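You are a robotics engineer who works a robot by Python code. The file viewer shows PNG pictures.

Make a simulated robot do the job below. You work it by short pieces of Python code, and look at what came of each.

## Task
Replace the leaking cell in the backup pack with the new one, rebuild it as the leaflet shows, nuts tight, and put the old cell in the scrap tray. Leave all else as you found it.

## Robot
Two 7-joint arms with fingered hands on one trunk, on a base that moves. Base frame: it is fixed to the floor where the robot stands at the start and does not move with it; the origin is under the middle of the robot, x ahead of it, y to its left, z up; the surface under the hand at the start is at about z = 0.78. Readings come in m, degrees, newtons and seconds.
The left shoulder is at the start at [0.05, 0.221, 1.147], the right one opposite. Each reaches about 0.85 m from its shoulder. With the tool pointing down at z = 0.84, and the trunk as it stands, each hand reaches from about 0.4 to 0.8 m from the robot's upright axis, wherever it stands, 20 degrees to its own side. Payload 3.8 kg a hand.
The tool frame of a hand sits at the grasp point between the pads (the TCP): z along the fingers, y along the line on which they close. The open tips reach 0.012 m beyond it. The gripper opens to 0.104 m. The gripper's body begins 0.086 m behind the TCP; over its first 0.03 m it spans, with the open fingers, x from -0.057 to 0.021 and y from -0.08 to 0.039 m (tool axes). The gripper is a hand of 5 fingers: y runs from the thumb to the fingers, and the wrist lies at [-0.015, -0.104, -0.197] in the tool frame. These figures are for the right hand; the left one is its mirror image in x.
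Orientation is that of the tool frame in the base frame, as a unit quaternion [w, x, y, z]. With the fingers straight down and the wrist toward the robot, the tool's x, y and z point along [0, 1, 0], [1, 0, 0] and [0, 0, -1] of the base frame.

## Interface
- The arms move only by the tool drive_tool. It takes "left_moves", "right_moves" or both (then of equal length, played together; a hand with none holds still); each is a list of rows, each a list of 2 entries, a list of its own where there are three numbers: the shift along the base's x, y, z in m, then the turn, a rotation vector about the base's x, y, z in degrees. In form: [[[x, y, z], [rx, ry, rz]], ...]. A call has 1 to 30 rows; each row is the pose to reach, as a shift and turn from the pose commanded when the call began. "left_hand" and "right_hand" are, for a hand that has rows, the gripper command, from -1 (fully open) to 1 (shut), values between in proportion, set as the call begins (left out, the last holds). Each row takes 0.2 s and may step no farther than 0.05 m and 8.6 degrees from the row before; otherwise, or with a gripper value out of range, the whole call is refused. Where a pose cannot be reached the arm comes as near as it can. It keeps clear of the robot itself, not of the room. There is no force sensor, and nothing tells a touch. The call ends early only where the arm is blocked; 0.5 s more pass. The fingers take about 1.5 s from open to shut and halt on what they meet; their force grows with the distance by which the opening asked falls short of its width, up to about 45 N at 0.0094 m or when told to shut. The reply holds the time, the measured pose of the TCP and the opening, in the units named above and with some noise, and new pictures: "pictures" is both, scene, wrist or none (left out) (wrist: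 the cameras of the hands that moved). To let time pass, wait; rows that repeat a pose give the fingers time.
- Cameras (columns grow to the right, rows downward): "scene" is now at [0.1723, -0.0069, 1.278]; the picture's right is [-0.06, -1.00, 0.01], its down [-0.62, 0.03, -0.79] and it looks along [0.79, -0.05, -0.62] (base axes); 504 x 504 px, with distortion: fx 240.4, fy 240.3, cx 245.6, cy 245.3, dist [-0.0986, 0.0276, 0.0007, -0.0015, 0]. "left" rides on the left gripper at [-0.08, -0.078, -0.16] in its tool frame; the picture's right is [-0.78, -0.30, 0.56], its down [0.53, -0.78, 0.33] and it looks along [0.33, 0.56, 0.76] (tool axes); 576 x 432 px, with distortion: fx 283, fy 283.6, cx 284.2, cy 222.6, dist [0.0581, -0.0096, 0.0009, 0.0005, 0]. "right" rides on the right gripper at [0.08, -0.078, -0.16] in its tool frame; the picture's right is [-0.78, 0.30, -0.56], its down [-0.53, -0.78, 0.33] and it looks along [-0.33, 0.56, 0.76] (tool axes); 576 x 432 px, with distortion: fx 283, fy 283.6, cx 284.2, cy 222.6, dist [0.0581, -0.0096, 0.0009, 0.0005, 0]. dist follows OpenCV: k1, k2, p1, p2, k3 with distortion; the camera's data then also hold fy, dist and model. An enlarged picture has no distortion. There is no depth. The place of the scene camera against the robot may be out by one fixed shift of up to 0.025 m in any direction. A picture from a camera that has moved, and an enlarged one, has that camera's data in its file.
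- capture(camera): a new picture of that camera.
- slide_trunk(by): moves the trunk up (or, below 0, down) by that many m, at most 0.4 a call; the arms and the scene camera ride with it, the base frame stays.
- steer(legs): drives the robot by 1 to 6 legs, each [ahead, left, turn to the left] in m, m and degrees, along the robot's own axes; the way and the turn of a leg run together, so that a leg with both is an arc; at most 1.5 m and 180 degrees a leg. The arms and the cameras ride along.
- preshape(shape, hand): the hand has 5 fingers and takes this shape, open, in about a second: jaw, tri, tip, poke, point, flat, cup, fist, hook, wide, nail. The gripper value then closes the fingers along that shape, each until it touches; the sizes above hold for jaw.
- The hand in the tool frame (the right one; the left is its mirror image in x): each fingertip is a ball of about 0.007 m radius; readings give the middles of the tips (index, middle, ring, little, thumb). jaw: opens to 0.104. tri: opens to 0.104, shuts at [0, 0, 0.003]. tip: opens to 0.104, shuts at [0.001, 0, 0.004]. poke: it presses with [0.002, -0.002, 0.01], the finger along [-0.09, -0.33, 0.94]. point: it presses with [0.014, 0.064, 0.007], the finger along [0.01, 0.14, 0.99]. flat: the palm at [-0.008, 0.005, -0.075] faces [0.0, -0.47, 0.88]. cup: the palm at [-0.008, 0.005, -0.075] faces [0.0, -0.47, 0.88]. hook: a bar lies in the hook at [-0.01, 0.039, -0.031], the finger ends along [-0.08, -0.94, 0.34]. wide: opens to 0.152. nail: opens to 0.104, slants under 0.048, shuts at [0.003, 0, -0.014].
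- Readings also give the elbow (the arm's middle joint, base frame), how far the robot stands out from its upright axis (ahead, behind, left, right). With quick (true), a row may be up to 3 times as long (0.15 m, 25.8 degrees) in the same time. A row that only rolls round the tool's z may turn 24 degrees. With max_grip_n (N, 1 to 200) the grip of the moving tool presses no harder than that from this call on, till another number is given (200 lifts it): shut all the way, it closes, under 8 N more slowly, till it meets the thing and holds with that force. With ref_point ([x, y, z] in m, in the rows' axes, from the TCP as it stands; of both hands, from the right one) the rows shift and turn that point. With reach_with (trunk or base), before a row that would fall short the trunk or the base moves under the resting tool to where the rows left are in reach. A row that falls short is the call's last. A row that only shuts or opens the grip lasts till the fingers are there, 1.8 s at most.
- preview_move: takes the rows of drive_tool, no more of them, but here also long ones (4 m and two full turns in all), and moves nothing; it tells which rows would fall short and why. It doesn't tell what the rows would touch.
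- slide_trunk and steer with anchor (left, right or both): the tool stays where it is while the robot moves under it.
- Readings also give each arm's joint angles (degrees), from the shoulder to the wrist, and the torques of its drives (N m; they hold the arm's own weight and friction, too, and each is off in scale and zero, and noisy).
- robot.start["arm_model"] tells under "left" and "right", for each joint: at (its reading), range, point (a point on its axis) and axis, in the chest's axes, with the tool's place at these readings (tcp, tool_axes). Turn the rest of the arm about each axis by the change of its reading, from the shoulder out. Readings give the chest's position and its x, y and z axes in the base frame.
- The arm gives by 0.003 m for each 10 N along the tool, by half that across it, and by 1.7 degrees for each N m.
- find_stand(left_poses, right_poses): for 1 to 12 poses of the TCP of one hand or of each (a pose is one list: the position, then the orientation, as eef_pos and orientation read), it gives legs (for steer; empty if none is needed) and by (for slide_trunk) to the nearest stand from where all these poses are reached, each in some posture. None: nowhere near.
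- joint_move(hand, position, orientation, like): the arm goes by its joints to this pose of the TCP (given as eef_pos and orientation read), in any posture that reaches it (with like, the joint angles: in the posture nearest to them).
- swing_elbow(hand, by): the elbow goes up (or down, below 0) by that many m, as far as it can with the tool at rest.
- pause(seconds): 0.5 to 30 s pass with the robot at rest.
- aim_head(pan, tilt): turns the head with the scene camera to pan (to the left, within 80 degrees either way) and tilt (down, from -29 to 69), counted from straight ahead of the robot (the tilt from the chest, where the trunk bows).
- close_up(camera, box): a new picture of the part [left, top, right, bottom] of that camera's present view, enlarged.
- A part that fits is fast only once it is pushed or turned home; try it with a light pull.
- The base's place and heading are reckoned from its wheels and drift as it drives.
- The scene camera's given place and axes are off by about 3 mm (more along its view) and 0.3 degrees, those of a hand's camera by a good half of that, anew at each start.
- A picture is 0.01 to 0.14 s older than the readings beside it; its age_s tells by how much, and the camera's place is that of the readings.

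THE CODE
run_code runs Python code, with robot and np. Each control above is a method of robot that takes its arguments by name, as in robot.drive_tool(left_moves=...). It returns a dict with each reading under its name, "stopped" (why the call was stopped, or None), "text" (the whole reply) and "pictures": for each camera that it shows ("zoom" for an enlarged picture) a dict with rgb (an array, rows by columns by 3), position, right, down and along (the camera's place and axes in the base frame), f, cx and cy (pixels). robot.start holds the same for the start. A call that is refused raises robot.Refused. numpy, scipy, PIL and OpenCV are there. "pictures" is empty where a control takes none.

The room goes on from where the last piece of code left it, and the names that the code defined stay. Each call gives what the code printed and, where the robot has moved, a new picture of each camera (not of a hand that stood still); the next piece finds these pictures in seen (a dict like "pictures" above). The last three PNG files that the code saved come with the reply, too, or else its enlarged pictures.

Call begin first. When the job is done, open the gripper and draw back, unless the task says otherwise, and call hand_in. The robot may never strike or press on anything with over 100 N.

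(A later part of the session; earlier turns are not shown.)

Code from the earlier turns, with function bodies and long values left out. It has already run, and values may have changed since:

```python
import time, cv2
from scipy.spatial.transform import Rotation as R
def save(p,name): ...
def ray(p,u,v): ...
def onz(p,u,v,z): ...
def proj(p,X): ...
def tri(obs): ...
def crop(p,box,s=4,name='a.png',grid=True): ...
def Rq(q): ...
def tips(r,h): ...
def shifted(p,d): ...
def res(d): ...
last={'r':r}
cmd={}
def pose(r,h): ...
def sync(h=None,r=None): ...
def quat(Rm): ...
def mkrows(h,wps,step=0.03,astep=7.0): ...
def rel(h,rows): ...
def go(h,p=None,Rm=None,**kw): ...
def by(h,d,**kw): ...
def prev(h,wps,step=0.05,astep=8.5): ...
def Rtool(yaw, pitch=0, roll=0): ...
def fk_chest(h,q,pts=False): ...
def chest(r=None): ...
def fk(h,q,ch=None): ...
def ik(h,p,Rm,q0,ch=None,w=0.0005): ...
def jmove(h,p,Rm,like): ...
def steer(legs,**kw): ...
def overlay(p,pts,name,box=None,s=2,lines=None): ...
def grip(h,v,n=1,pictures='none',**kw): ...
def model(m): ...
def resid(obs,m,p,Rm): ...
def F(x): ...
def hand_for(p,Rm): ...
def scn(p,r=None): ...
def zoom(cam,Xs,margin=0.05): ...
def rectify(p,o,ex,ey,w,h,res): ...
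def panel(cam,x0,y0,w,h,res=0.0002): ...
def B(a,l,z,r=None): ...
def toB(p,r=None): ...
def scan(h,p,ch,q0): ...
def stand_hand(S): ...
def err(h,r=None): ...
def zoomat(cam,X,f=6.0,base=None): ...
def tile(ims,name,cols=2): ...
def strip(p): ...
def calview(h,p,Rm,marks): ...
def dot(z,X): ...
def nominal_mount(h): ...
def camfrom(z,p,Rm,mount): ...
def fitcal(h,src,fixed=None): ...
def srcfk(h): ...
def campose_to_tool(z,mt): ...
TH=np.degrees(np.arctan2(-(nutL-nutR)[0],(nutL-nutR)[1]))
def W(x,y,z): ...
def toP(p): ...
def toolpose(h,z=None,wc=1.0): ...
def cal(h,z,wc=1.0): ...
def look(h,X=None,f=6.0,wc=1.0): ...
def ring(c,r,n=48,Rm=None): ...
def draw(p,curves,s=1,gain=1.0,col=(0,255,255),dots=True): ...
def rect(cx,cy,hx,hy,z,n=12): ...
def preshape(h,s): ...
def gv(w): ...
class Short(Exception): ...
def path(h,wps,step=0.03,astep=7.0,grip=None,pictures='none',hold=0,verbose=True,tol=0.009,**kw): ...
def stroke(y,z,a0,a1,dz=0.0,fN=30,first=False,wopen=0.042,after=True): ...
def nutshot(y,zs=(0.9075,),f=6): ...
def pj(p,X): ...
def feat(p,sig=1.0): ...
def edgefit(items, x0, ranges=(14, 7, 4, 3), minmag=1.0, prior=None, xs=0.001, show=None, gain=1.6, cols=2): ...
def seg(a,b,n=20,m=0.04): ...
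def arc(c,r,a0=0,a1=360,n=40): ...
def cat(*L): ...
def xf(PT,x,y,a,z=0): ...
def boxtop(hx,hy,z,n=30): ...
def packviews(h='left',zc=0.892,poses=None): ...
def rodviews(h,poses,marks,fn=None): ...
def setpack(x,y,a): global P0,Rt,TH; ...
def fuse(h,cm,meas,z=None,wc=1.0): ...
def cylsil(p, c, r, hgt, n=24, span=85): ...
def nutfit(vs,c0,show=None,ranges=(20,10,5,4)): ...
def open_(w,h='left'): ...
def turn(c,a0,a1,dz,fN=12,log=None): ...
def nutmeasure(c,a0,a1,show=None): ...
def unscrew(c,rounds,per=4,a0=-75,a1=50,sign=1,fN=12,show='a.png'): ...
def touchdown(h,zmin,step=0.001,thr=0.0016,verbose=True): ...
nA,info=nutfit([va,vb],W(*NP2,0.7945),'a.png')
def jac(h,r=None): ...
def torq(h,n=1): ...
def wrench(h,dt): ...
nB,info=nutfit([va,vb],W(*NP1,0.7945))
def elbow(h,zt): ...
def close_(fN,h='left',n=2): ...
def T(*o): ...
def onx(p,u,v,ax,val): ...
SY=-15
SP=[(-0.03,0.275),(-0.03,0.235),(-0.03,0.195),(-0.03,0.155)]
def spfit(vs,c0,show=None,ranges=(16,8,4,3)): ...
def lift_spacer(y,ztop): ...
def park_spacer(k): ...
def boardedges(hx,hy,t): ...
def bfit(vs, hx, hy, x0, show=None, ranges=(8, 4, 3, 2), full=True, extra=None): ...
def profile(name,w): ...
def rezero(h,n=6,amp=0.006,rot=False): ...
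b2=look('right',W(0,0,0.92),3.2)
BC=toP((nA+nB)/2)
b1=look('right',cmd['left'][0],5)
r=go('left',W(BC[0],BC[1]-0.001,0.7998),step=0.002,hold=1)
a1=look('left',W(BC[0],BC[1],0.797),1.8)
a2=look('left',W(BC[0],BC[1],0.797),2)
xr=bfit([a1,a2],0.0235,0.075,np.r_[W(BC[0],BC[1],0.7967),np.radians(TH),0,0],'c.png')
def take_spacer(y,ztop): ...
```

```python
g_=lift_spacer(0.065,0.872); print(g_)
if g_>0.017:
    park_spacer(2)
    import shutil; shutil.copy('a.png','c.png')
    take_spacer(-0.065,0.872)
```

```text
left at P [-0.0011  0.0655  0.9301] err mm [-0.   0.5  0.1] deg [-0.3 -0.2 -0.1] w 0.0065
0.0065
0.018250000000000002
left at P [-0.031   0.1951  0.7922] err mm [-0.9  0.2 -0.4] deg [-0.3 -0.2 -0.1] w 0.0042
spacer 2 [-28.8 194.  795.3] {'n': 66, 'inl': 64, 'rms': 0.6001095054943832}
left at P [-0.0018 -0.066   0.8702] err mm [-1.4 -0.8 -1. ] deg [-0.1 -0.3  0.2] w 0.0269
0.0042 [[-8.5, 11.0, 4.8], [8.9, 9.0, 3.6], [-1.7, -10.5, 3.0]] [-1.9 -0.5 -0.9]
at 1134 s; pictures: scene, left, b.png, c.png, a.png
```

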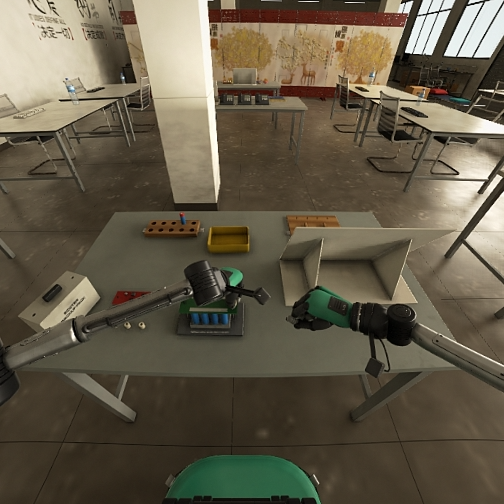

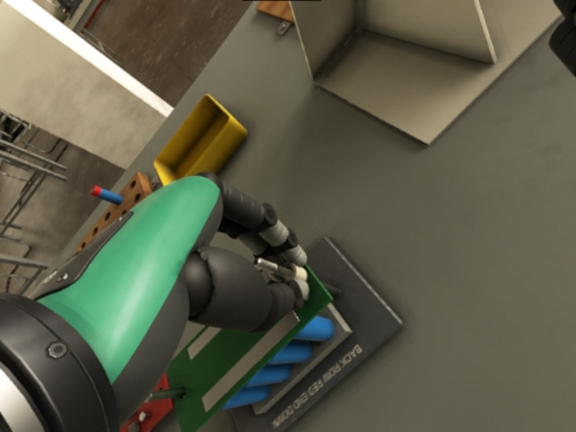

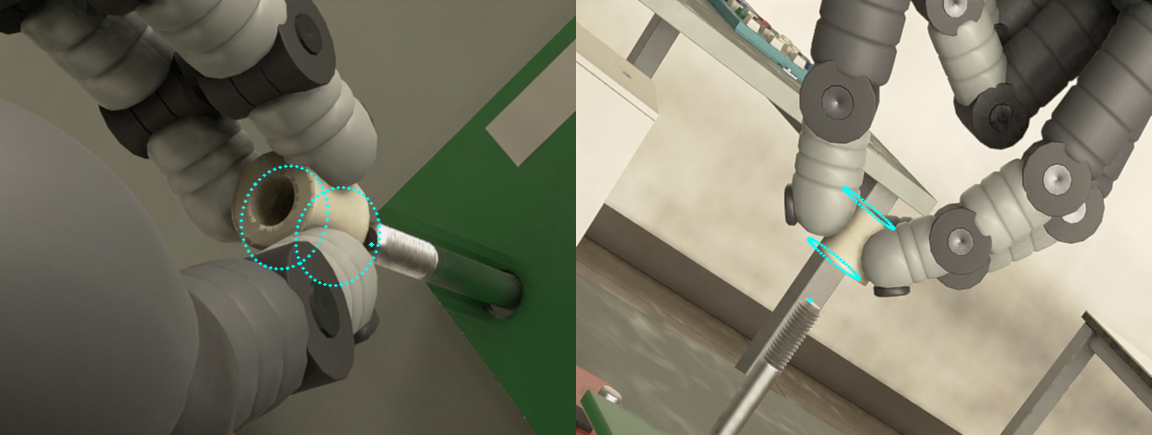

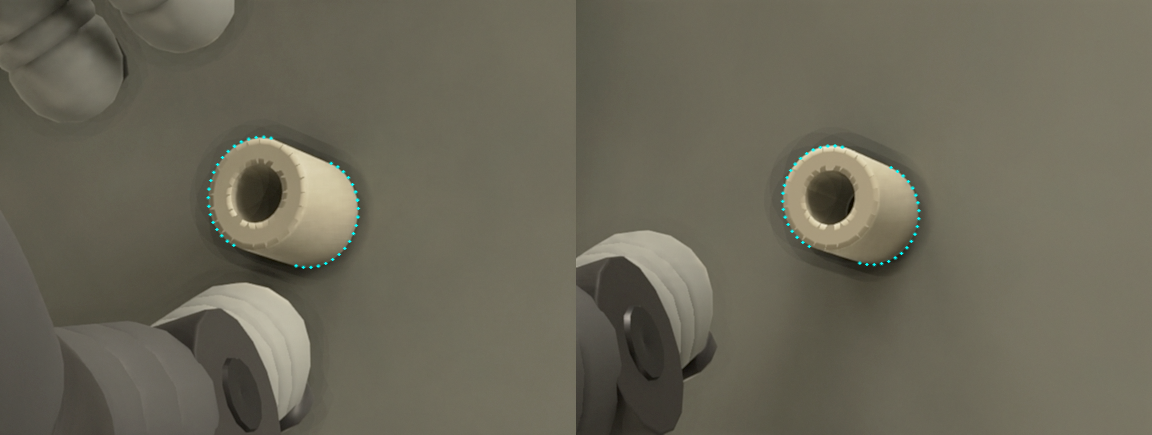

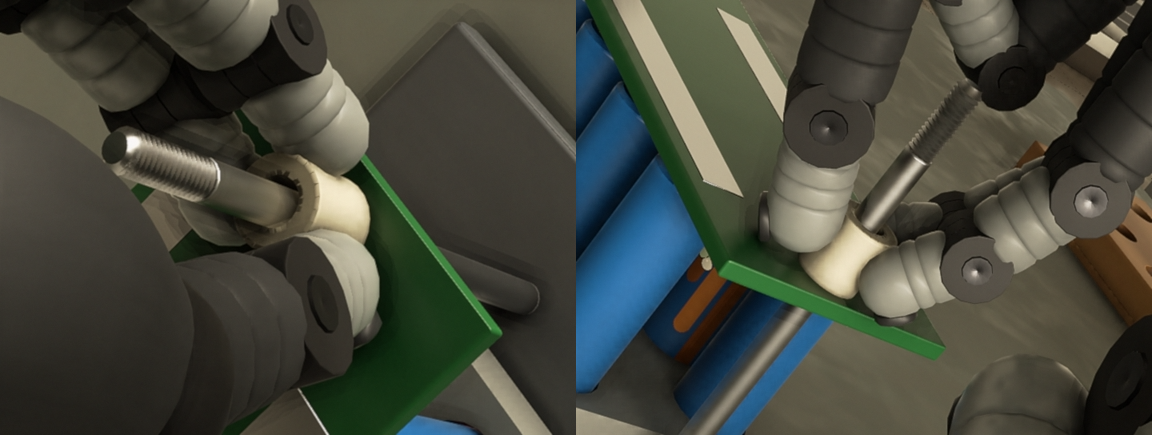

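```python
SP[3]=(-0.046,0.158)
g_=lift_spacer(-0.065,0.872); print(g_)
if g_>0.017: park_spacer(3)
def slab(p,hx,hy,t,n=44):
    # silhouette of a board in its own frame; near sides use the bottom edge
    def make(c,M):
        cl=M.T@(p['position']-c); L=[]
        for a,b,out,k in (([-hx,-hy],[hx,-hy],cl[1]<-hy,n//2),([hx,-hy],[hx,hy],cl[0]>hx,n),([hx,hy],[-hx,hy],cl[1]>hy,n//2),([-hx,hy],[-hx,-hy],cl[0]<-hx,n)):
            z=-t if out==(cl[2]>0) else 0
            L.append(seg(a+[z],b+[z],k))
        return cat(*L)
    return make
def bR(x): return R.from_euler('z',x[3])*R.from_rotvec([x[4],x[5],0])
def bfit(vs,dims,x0,show=None,ranges=(8,4,3,2),tiltprior=0.3,chroma=None):
    hx,hy,t=dims; items=[]
    for v in vs:
        base=slab(v,hx,hy,t)(np.array(x0[:3]),bR(x0).as_matrix()); q=dict(v); q.pop('_f1',None)
        if chroma is not None:
            f_=cv2.GaussianBlur(v['rgb'].astype(np.float32),(0,0),1.0); c_=f_[...,chroma]/(f_.sum(2)+12)*220; q['_f1']=np.repeat(c_[...,None],3,2)
        def fn(x,base=base):
            M=bR(x).as_matrix(); return base[0]@M.T+x[:3],base[1]@M.T
        items.append((q,fn,0))
    x,info=edgefit(items,x0,xs=[1e-3]*3+[1e-2]*3,ranges=ranges,show=show,minmag=1.5,gain=1.3,prior=lambda x:np.degrees(x[4:6]-np.array(x0[4:6]))*tiltprior)
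    print('board',np.round(toP(x[:3])*1e3,1),'yaw',np.round(np.degrees(x[3])-TH,2),'tilt',np.round(np.degrees(x[4:]),2),info); return x
RED=(0.0235,0.075,0.0024); GRN=(0.0285,0.075,0.0032)
open_(0.071)
go('left',W(0,0.1,0.95),Rtool(TH-50),verbose=False); elbow('left',1.15); a1=look('left',W(0,0,0.858),2)
go('left',W(0,0.04,0.95),Rtool(TH+5),verbose=False); a2=look('left',W(0,0,0.858),2); b2=look('right',W(0,0,0.858),3.2)
xg=bfit([a1,a2,b2],GRN,np.r_[W(0,0,0.858),np.radians(TH),0,0],'c.png',chroma=1)
```

```text
left at P [-0.0022 -0.0656  0.9302] err mm [-1.3 -0.5  0.2] deg [-0.1 -0.3  0.2] w 0.0047
0.0047
0.01915
left at P [-0.0473  0.1576  0.7932] err mm [-1.3 -0.2  0.6] deg [0. 0. 0.] w 0.0023
spacer 3 [-45.3 156.4 795.7] {'n': 59, 'inl': 42, 'rms': 0.5737102344126053}
elbow [46.8, 56.5, -54.3, 100.7, 76.8, -54.6, -17.1] [0.2679, 0.3844, 1.1558] [-1.6  0.4 -0.3]
board [  0.3  -0.2 857.9] yaw 0.55 tilt [ 0.23 -0.31] {'n': 210, 'inl': 203, 'rms': 0.5092246652716544}
at 1158 s; pictures: scene, left, b.png, a.png, c.png
```

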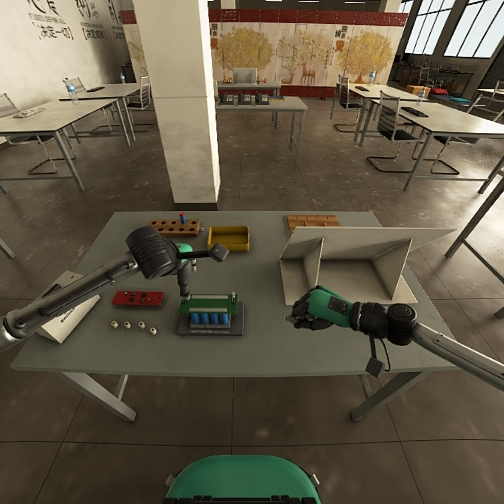

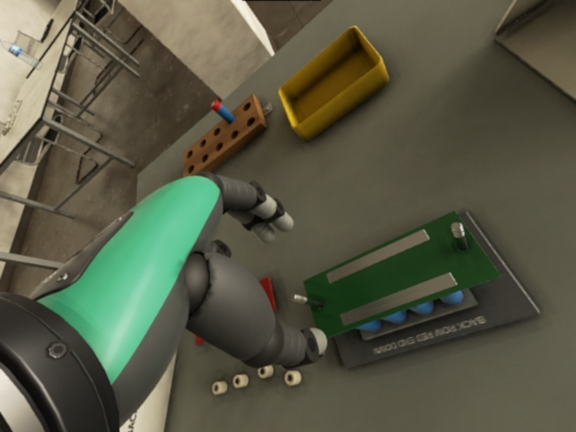

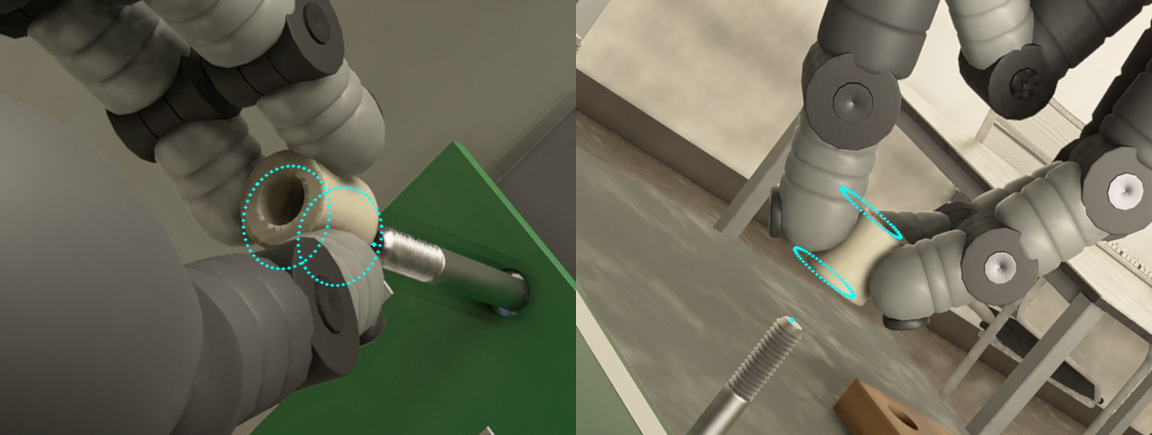

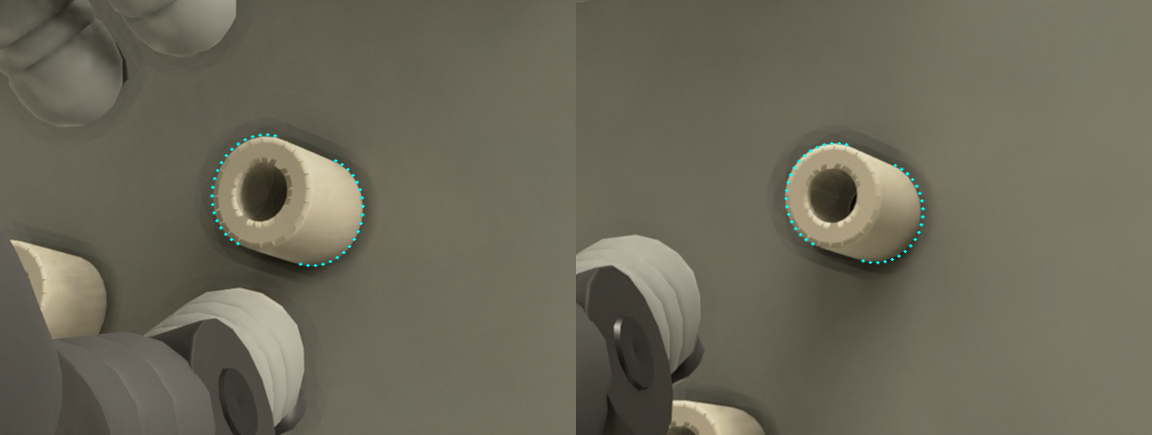

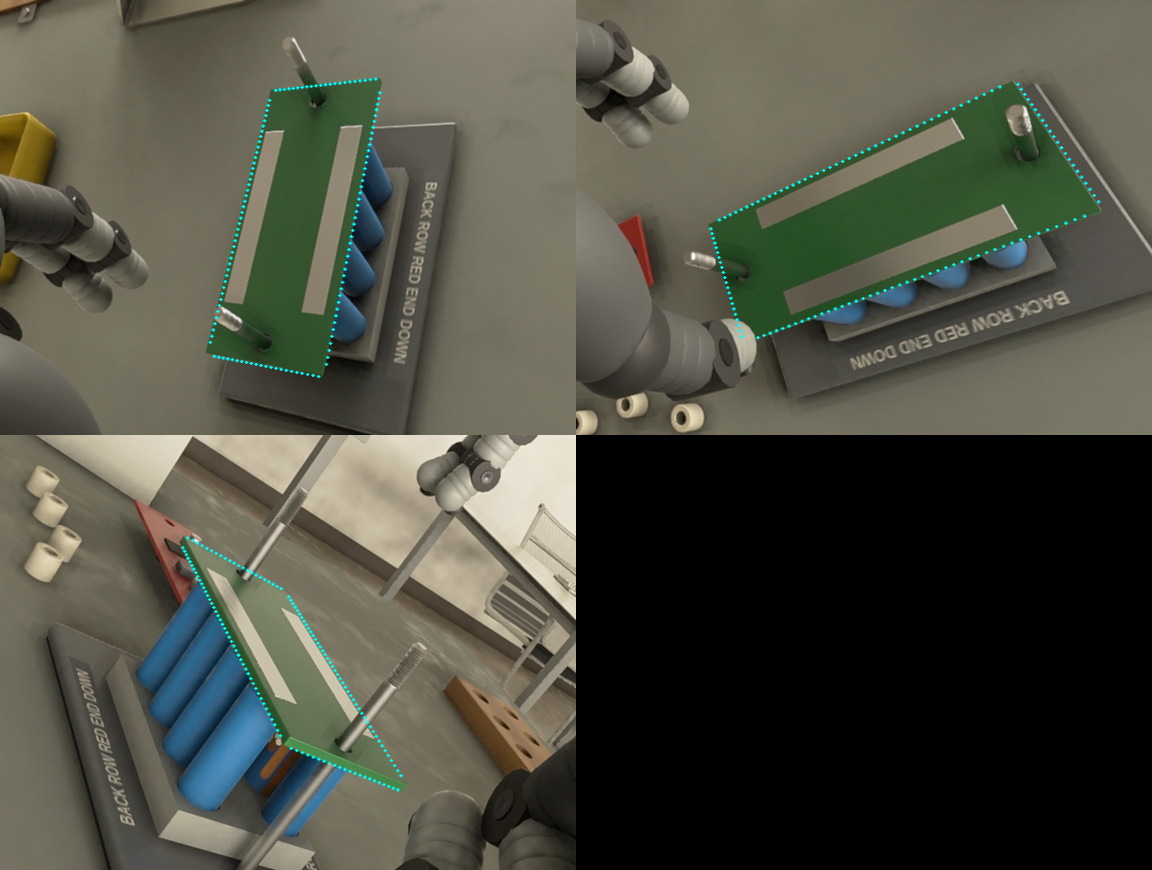

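```python
path('left',[(W(0,0,0.94),Rtool(TH+0.3)),(W(0,0,0.88),None)],step=0.02,verbose=False); rezero('left',8)
r=go('left',W(0.0003,0.0,0.8606),step=0.005,hold=1)
r=close_(4); print(r['left_width'],np.round(np.array(r['left_fingertips'])[[0,1,4]]*1e3,1).tolist(),np.round(err('left')*1e3,1))
r=by('left',[0,0,0.015],step=0.002); print(r['left_width']); last['r']=robot.pause(seconds=3)
a2=look('left',W(0,0,0.873),1.5); b2=look('right',W(0,0,0.873),3.2)
xg=bfit([a2,b2],GRN,np.r_[W(0,0,0.873),np.radians(TH),0,0],'a.png',chroma=1)
```

```text
rezero left [-0.99  0.81  0.29] [-0.13 -0.24  0.06] sd [0.59 0.62 0.66]
left at P [0.0006 0.0002 0.8601] err mm [ 0.3  0.1 -0.5] deg [-0.1 -0.2  0.1] w 0.0713
0.0544 [[-7.7, 32.6, 4.6], [8.3, 33.0, 3.7], [-0.5, -36.8, 3.4]] [ 0.5 -0.2 -0.6]
left at P [ 0.0015 -0.0001  0.8759] err mm [ 1.2 -0.3  0.3] deg [-0.1 -0.2  0.1] w 0.0545
0.0545
board [  0.2   0.8 872.9] yaw 0.08 tilt [-0.87 -0.61] {'n': 112, 'inl': 111, 'rms': 0.4176306813999418}
at 1173 s; pictures: scene, left, a.png
```

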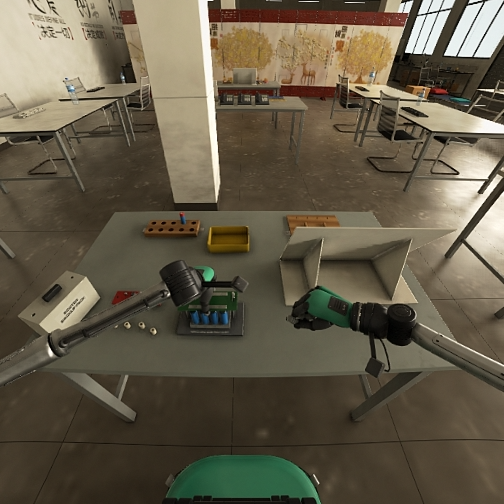

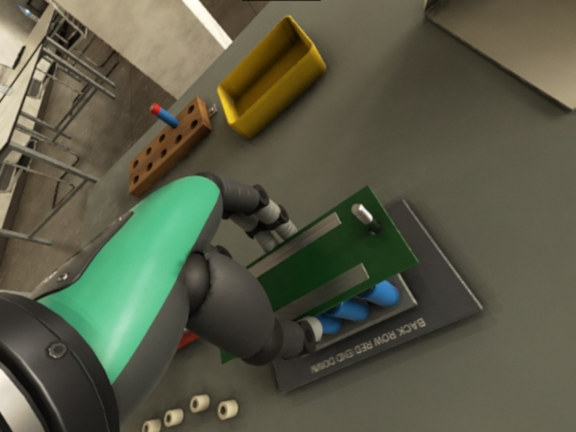

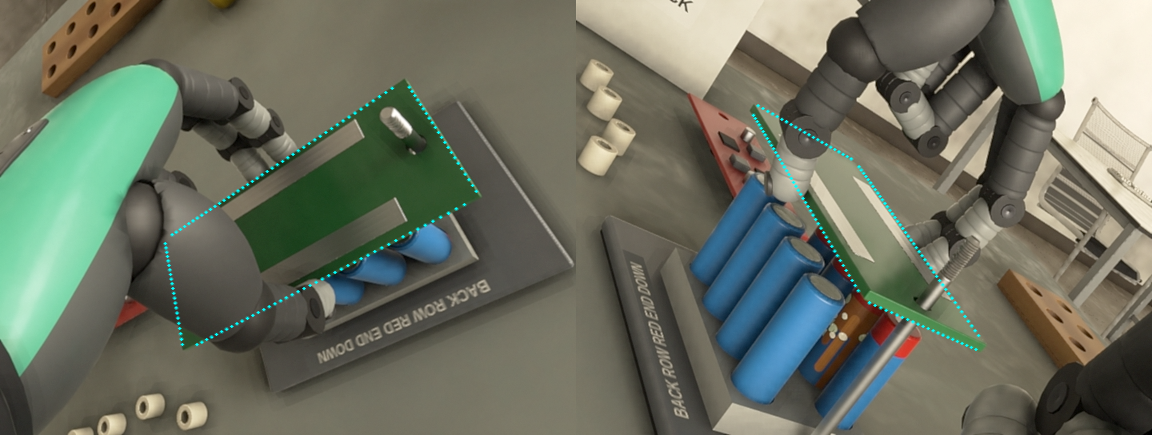

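```python
r=go('left',np.r_[cmd['left'][0][:2],0.93],step=0.003)
r=go('left',np.r_[cmd['left'][0][:2],0.99],step=0.008)
b2=look('right',W(0,0,0.985),2.8); b3=look('right',W(0,0,0.84),3.5)
s3=robot.close_up(camera='scene',box=[170,270,254,354])['pictures']['zoom']
tile([draw(v,[],gain=1.3) for v in (b2,b3,s3)],'a.png')
```

```text
left at P [ 0.0002 -0.0005  0.9291] err mm [-0.2 -0.5 -0.9] deg [-0.1 -0.2  0.1] w 0.0537
left at P [ 0.0009 -0.0004  0.9897] err mm [ 0.6 -0.5 -0.3] deg [-0.1 -0.2  0.1] w 0.0543
at 1179 s; pictures: scene, left, a.png
```

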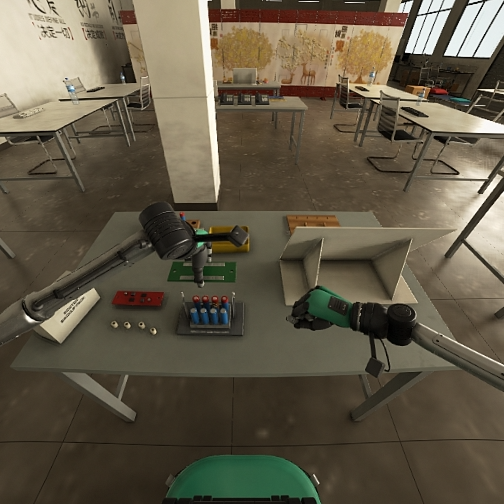

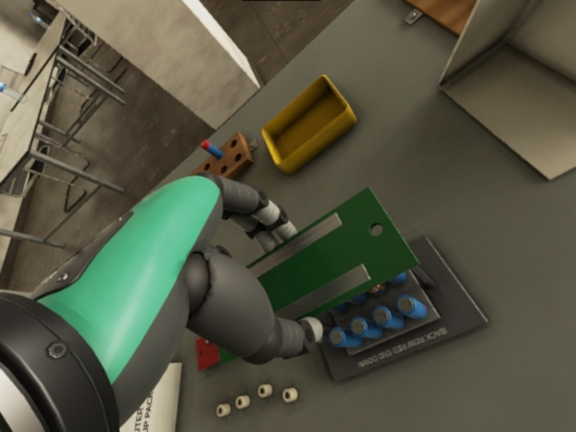

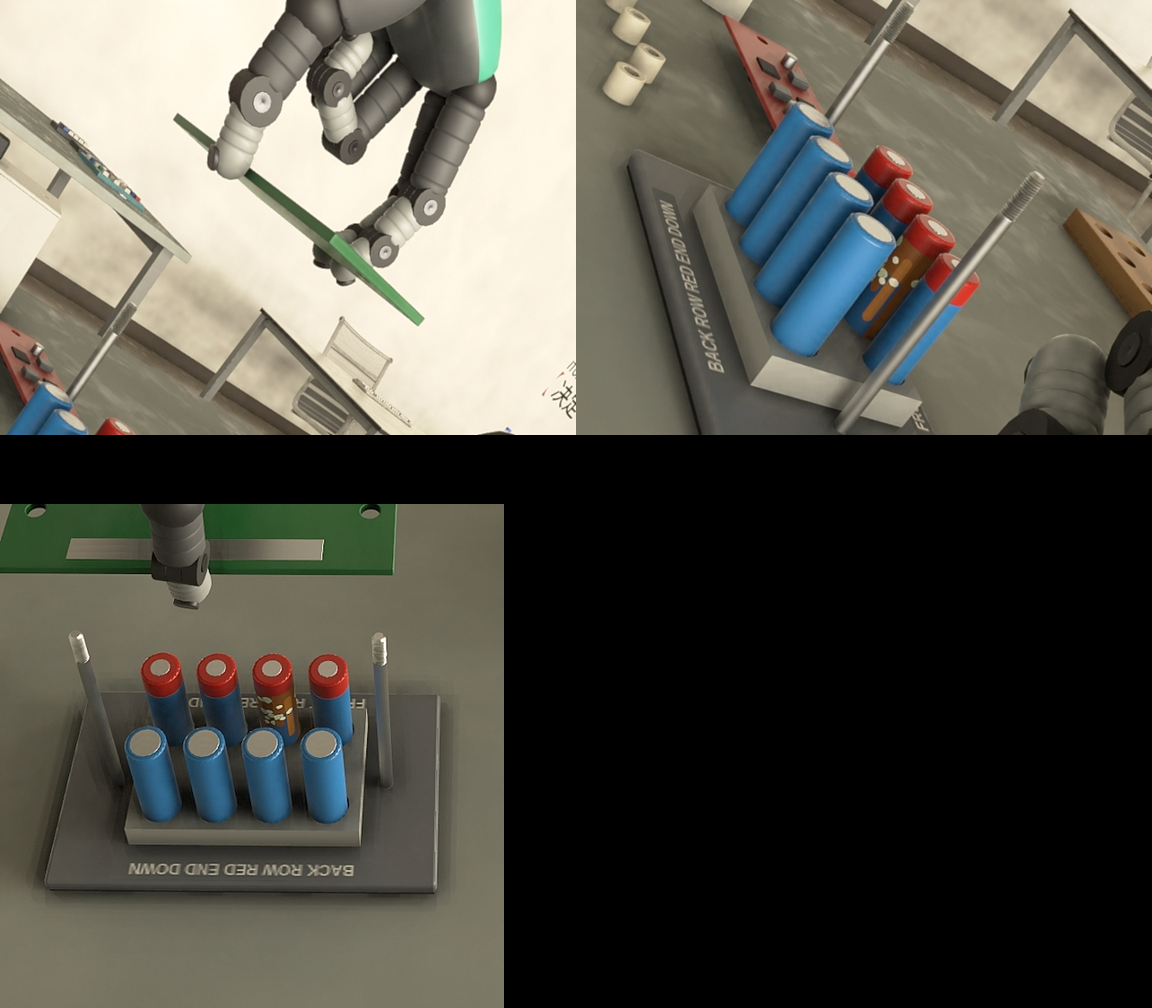

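```python
GP=(-0.034,0.217)
r=path('left',[(W(*GP,0.96),None),(W(*GP,0.81),None)],step=0.012)
r=go('left',W(*GP,0.7997),step=0.002,hold=1); b0=look('right',W(*GP,0.797),5); open_(0.071)
by('left',[0,0,0.04],step=0.008); a1=look('left',W(*GP,0.797),1.8); b1=look('right',W(*GP,0.797),5)
go('left',W(GP[0]+0.01,GP[1]+0.03,0.89),Rtool(TH-45),verbose=False); a2=look('left',W(*GP,0.797),2)
green_parked=bfit([a1,a2,b1],GRN,np.r_[W(*GP,0.797),np.radians(TH),0,0],'a.png',chroma=1)
go('left',W(*GP,0.96),Rtool(TH-20),verbose=False)
go('left',W(0.0,0.05,0.95),Rtool(TH-50),verbose=False); elbow('left',1.15); c1=look('left',W(0,0,0.84),2.6)
go('left',W(0.03,0.03,0.95),Rtool(TH+10),verbose=False); c2=look('left',W(0,0,0.84),2.6); c3=look('right',W(0,0,0.84),3.5)
def cells(x): return cat(*[arc([sx*x[3],k*x[4],x[5]],0.0088,n=30) for sx in (1,-1) for k in (-1.5,-0.5,0.5,1.5)])
cc=[ring(W(sx*0.019,k*0.0245,0.8548),0.009,30) for sx in (1,-1) for k in (-1.5,-0.5,0.5,1.5)]
tile([draw(v,cc,gain=1.3) for v in (c1,c2,c3)],'b.png')
```

```text
left at P [-0.0332  0.2159  0.8102] err mm [ 0.7 -1.2  0.2] deg [-0.2 -0.2  0.1] w 0.0536
left at P [-0.0336  0.2153  0.7988] err mm [ 0.3 -1.7 -0.9] deg [-0.2 -0.3 -0.1] w 0.0535
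left at P [-0.0346  0.217   0.8399] err mm [-0.6  0.1  0.2] deg [-0.1 -0.2  0.1] w 0.072
board [-35.  216.9 796.4] yaw 0.14 tilt [-0.07 -1.13] {'n': 202, 'inl': 194, 'rms': 0.3971239649455823}
at 1199 s; pictures: scene, left, a.png, b.png
```

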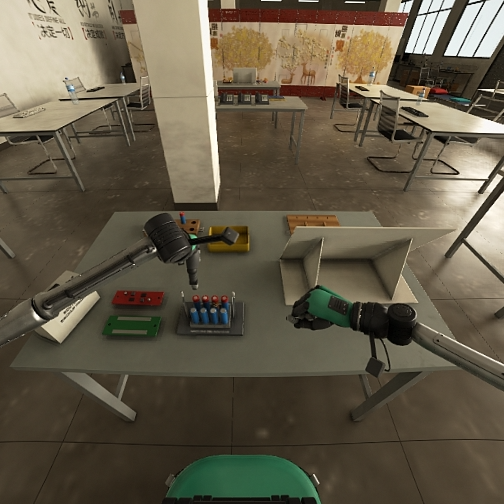

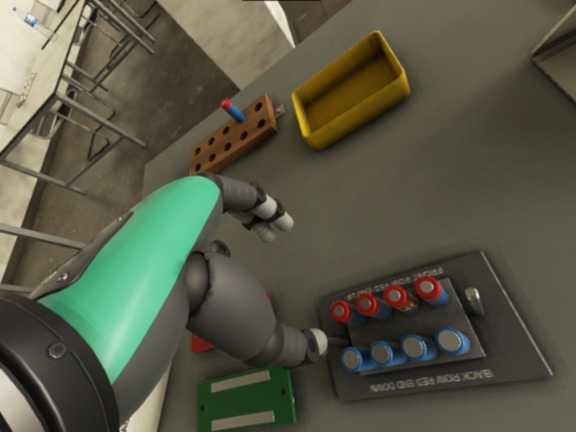

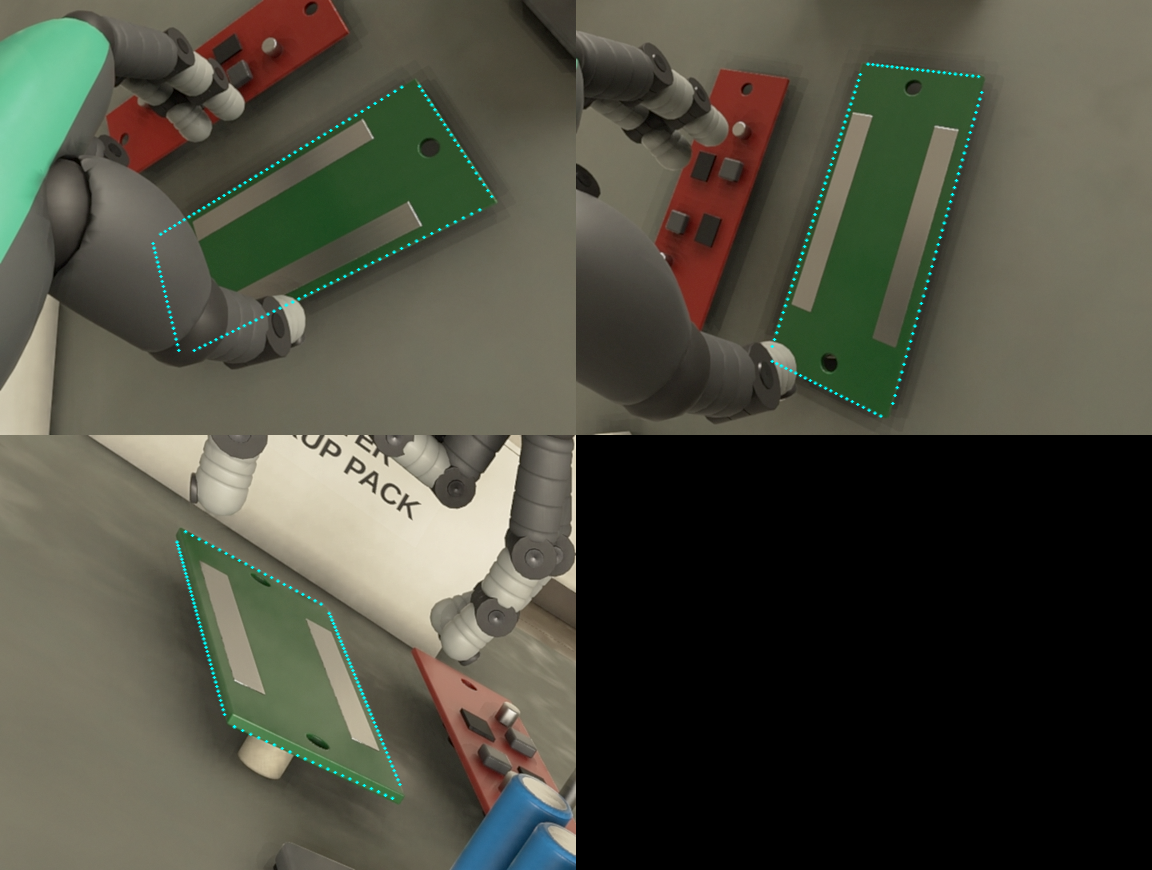

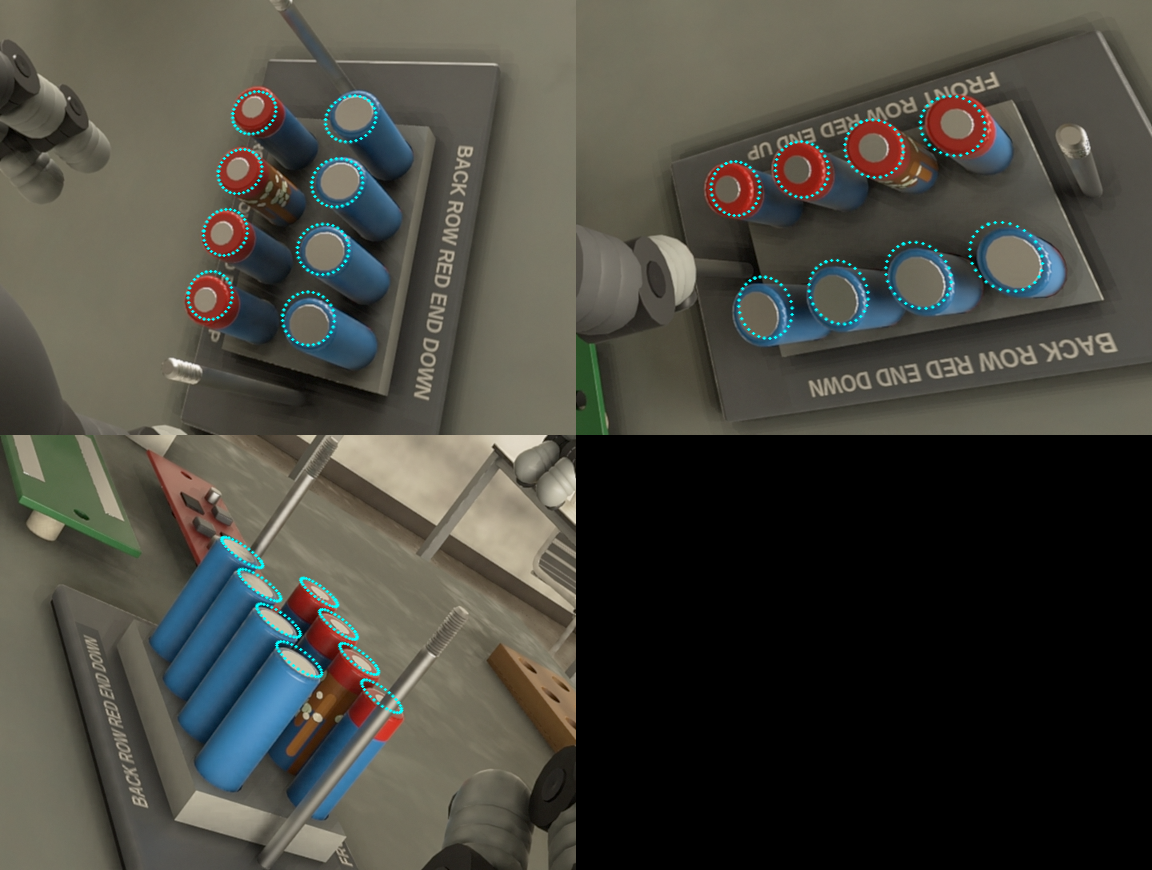

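```python
f1=look('left'); 
zc=look('left',W(0.44,0.165,0.83),6); zr=look('right',W(0.44,0.165,0.83),6); zt_=look('left',W(0.33,-0.02,0.8),3)
tile([draw(v,[ring(W(0.44,0.165,0.85),0.009),rect(0.335,-0.02,0.05,0.075,0.815)]) for v in (zc,zr,zt_)],'a.png')
o=robot.find_stand(left_poses=[list(map(float,W(0.44,0.165,0.855)))+quat(Rtool(TH)),list(map(float,W(0.44,0.165,0.91)))+quat(Rtool(TH))]); print(o['text'])
o=robot.find_stand(left_poses=[list(map(float,W(0.33,-0.02,0.84)))+quat(Rtool(TH-10,35))]); print(o['text'])
print(toB(W(-0.155,0,0.78)),last['r']['chest position'])
```

```text
legs: [[0.15, 0.075, 0.0], [0.0, 0.0, -30.0]]
by: -0.2
legs: [[0.075, 0.0, 0.0]]
by: -0.2
[0.3436 0.09   0.78  ] [0.044, -0.0474, 1.2746]
at 1199 s; pictures: scene, a.png
```

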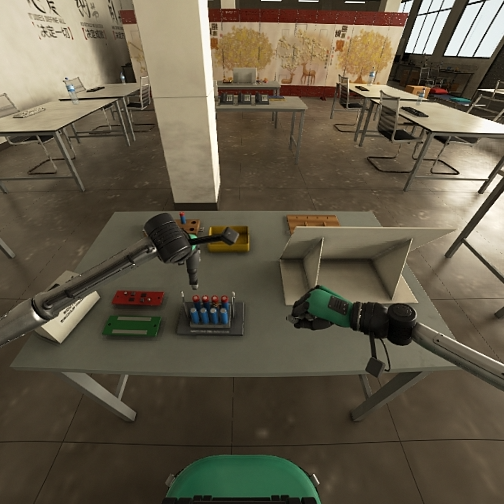

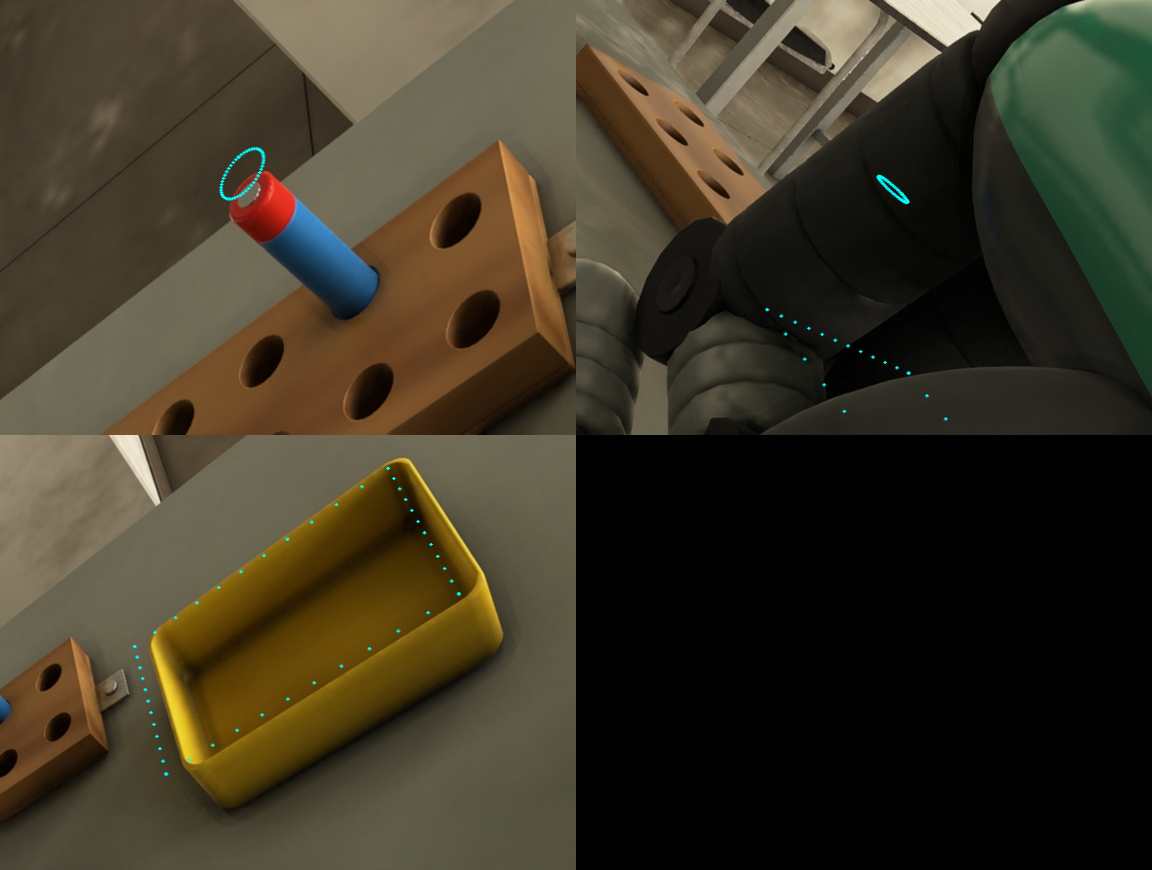

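```python
CELL=(0.020,-0.0125)
open_(0.025)
path('left',[(W(*CELL,0.94),Rtool(TH-4)),(W(*CELL,0.872),None)],step=0.012,verbose=False); rezero('left',6)
a0=look('left',W(*CELL,0.855),5); b0=look('right',W(*CELL,0.855),6)
cc=[ring(W(sx*0.02,k*0.025,0.8548),0.009,30) for sx in (1,-1) for k in (-1.5,-0.5,0.5,1.5)]
r=go('left',W(CELL[0]+0.0008,CELL[1],0.8505),step=0.003,hold=1); print(r['left_fingertips'])
a1=look('left',W(*CELL,0.85),5); b1=look('right',W(*CELL,0.85),6)
tile([draw(v,cc,gain=1.3) for v in (a0,b0,a1,b1)],'a.png')
```

```text
rezero left [ 0.32 -0.26 -0.93] [-0.13 -0.26  0.38] sd [0.42 0.62 0.35]
left at P [ 0.0203 -0.0126  0.8507] err mm [-0.5 -0.   0.2] deg [-0.1 -0.2  0.4] w 0.0254
[[-0.0092, 0.0181, 0.0043], [0.0092, 0.0199, 0.0036], [0.0244, -0.0078, -0.0551], [0.0362, -0.009, -0.0616], [0.0003, -0.0201, 0.0029]]
at 1210 s; pictures: scene, left, a.png
```

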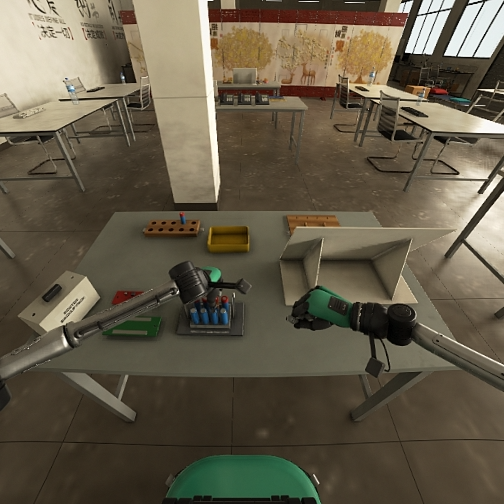

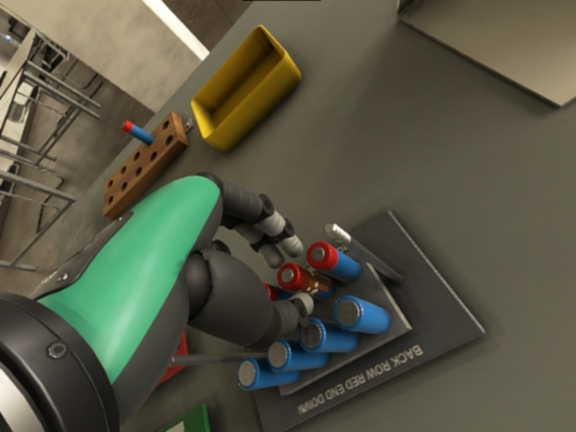

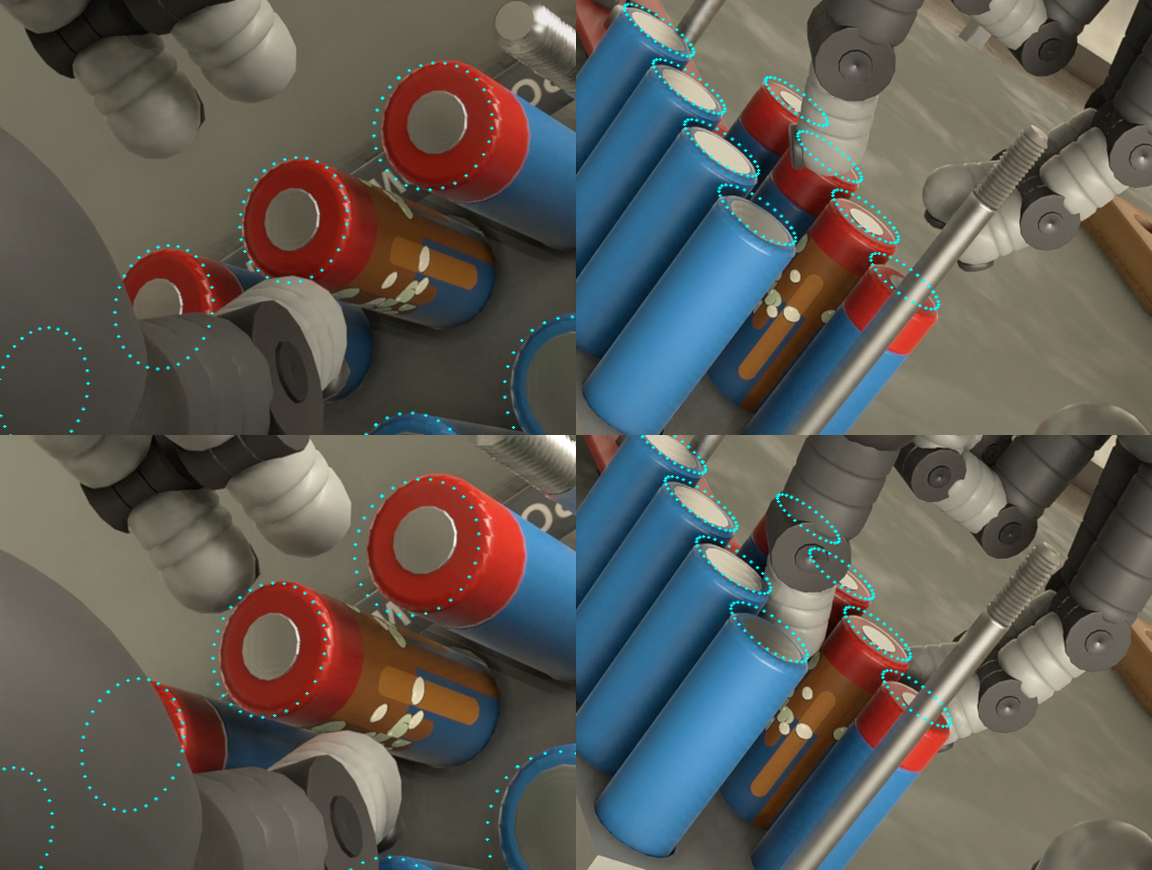

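```python
r=close_(8); print(r['left_width'],np.round(np.array(r['left_fingertips'])[[0,1,4]]*1e3,1).tolist(),np.round(err('left')*1e3,1)); t0=torq('left',2)
for k in range(4):
    r=by('left',[-0.0002,0,0.005],step=0.001,verbose=False); e=err('left'); print(np.round(e*1e3,1),r['left_width'],np.round(torq('left')-t0,2))
    if e[2]<-0.0025: break
a0=look('left',W(*CELL,0.85),3.5); b0=look('right',W(*CELL,0.85),4.5)
tile([draw(v,[],gain=1.3) for v in (a0,b0)],'a.png')
```

```text
0.011 [[-9.6, 13.1, 3.3], [8.6, 11.1, 3.9], [-1.1, -13.4, 3.5]] [-0.5 -0.2  0.4]
[0.8 0.7 0.2] 0.0105 [ 0.62  0.38  0.27  0.12  0.02  0.02 -0.05]
[-1.  -0.6  1.7] 0.0105 [ 0.63 -0.48  0.44  0.17  0.03 -0.05 -0.02]
[0.1 1.1 0.2] 0.0105 [ 0.67 -0.52  0.42 -0.19  0.05 -0.06 -0.03]
[0.4 0.3 0.6] 0.0105 [ 0.62 -0.37  0.27 -0.28  0.05 -0.05 -0.04]
at 1218 s; pictures: scene, left, a.png
```

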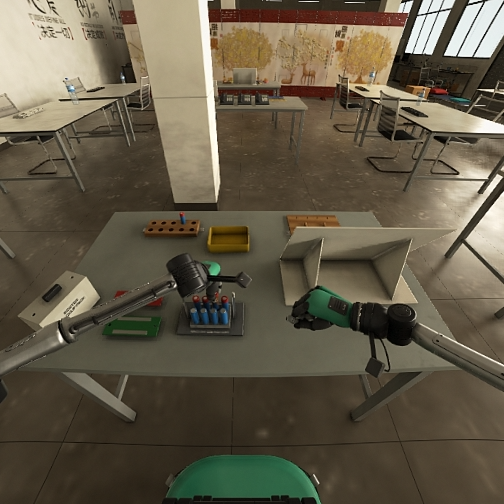

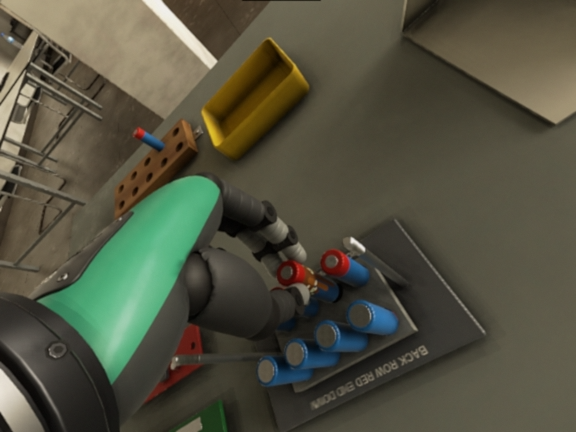

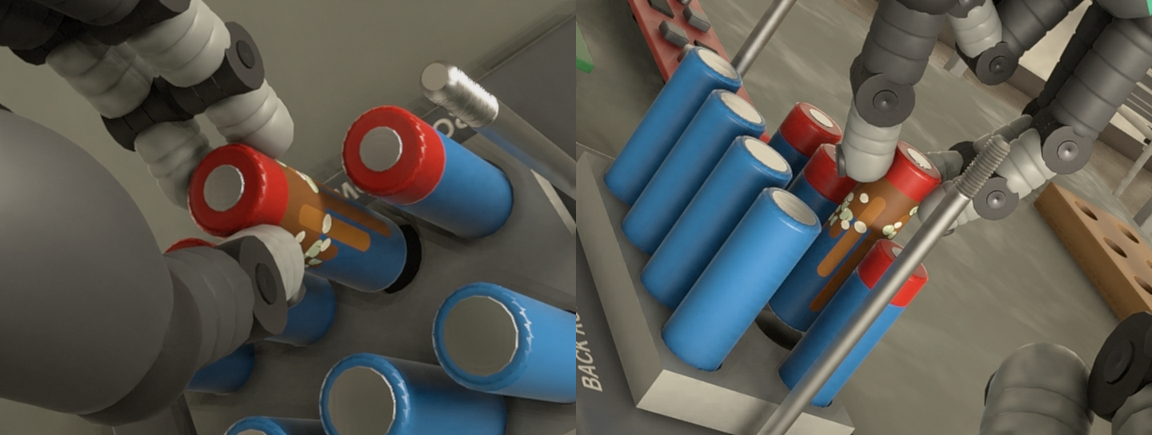

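```python
r=go('left',np.r_[cmd['left'][0][:2],0.935],step=0.004)
r=go('left',np.r_[cmd['left'][0][:2],0.99],step=0.01)
r=close_(12)
h1=look('left',W(*CELL,0.803),5); h2=look('right',W(*CELL,0.803),6); h3=look('right',cmd['left'][0]-[0,0,0.025],4.5)
c=cmd['left'][0]
tile([draw(v,[ring(W(*CELL,0.803),0.0098),ring(c+[0,0,0.004],0.009),ring(c-[0,0,0.061],0.009)],gain=1.4) for v in (h1,h2,h3)],'a.png')
wpR=[(W(-0.08,-0.24,1.03),Rtool(TH+55,30)),(W(-0.06,-0.32,1.18),Rtool(TH+35,22))]
print(prev('right',wpR))
r=path('right',wpR,step=0.02,astep=4); print(r['right_joint angles'])
r=path('left',[(W(0.0,0.12,1.19),Rtool(TH-10))],step=0.015); print(r['stands out'],r['left_elbow'],r['right_elbow'],r['left_width'])
```

```text
left at P [ 0.0197 -0.013   0.9358] err mm [-0.3 -0.4  0.8] deg [-0.1 -0.2  0.4] w 0.0104
left at P [ 0.0196 -0.0123  0.989 ] err mm [-0.3  0.4 -1. ] deg [-0.2 -0.3  0.4] w 0.0104
every row is in reach
right fingertips at the last pose, as now bent (base frame): [[0.445, -0.332, 1.232], [0.451, -0.346, 1.232], [0.454, -0.361, 1.235], [0.458, -0.373, 1.238], [0.47, -0.303, 1.204]]
right at P [-0.0612 -0.3202  1.1815] err mm [-1.2 -0.1  1.5] deg [-0.3 -0.1 -0.4] w 0.0002
[58.1, 96.6, -47.1, 131.9, 94.6, -35.5, 4.7]
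left at P [-0.0008  0.1203  1.1914] err mm [-0.8  0.4  1.4] deg [-0.3 -0.2  0.1] w 0.0095
[0.549, 0.364, 0.521, 0.583] [0.3121, 0.3684, 1.2095] [0.0326, -0.5621, 1.2974] 0.0095
at 1232 s; pictures: scene, right, left, a.png
```

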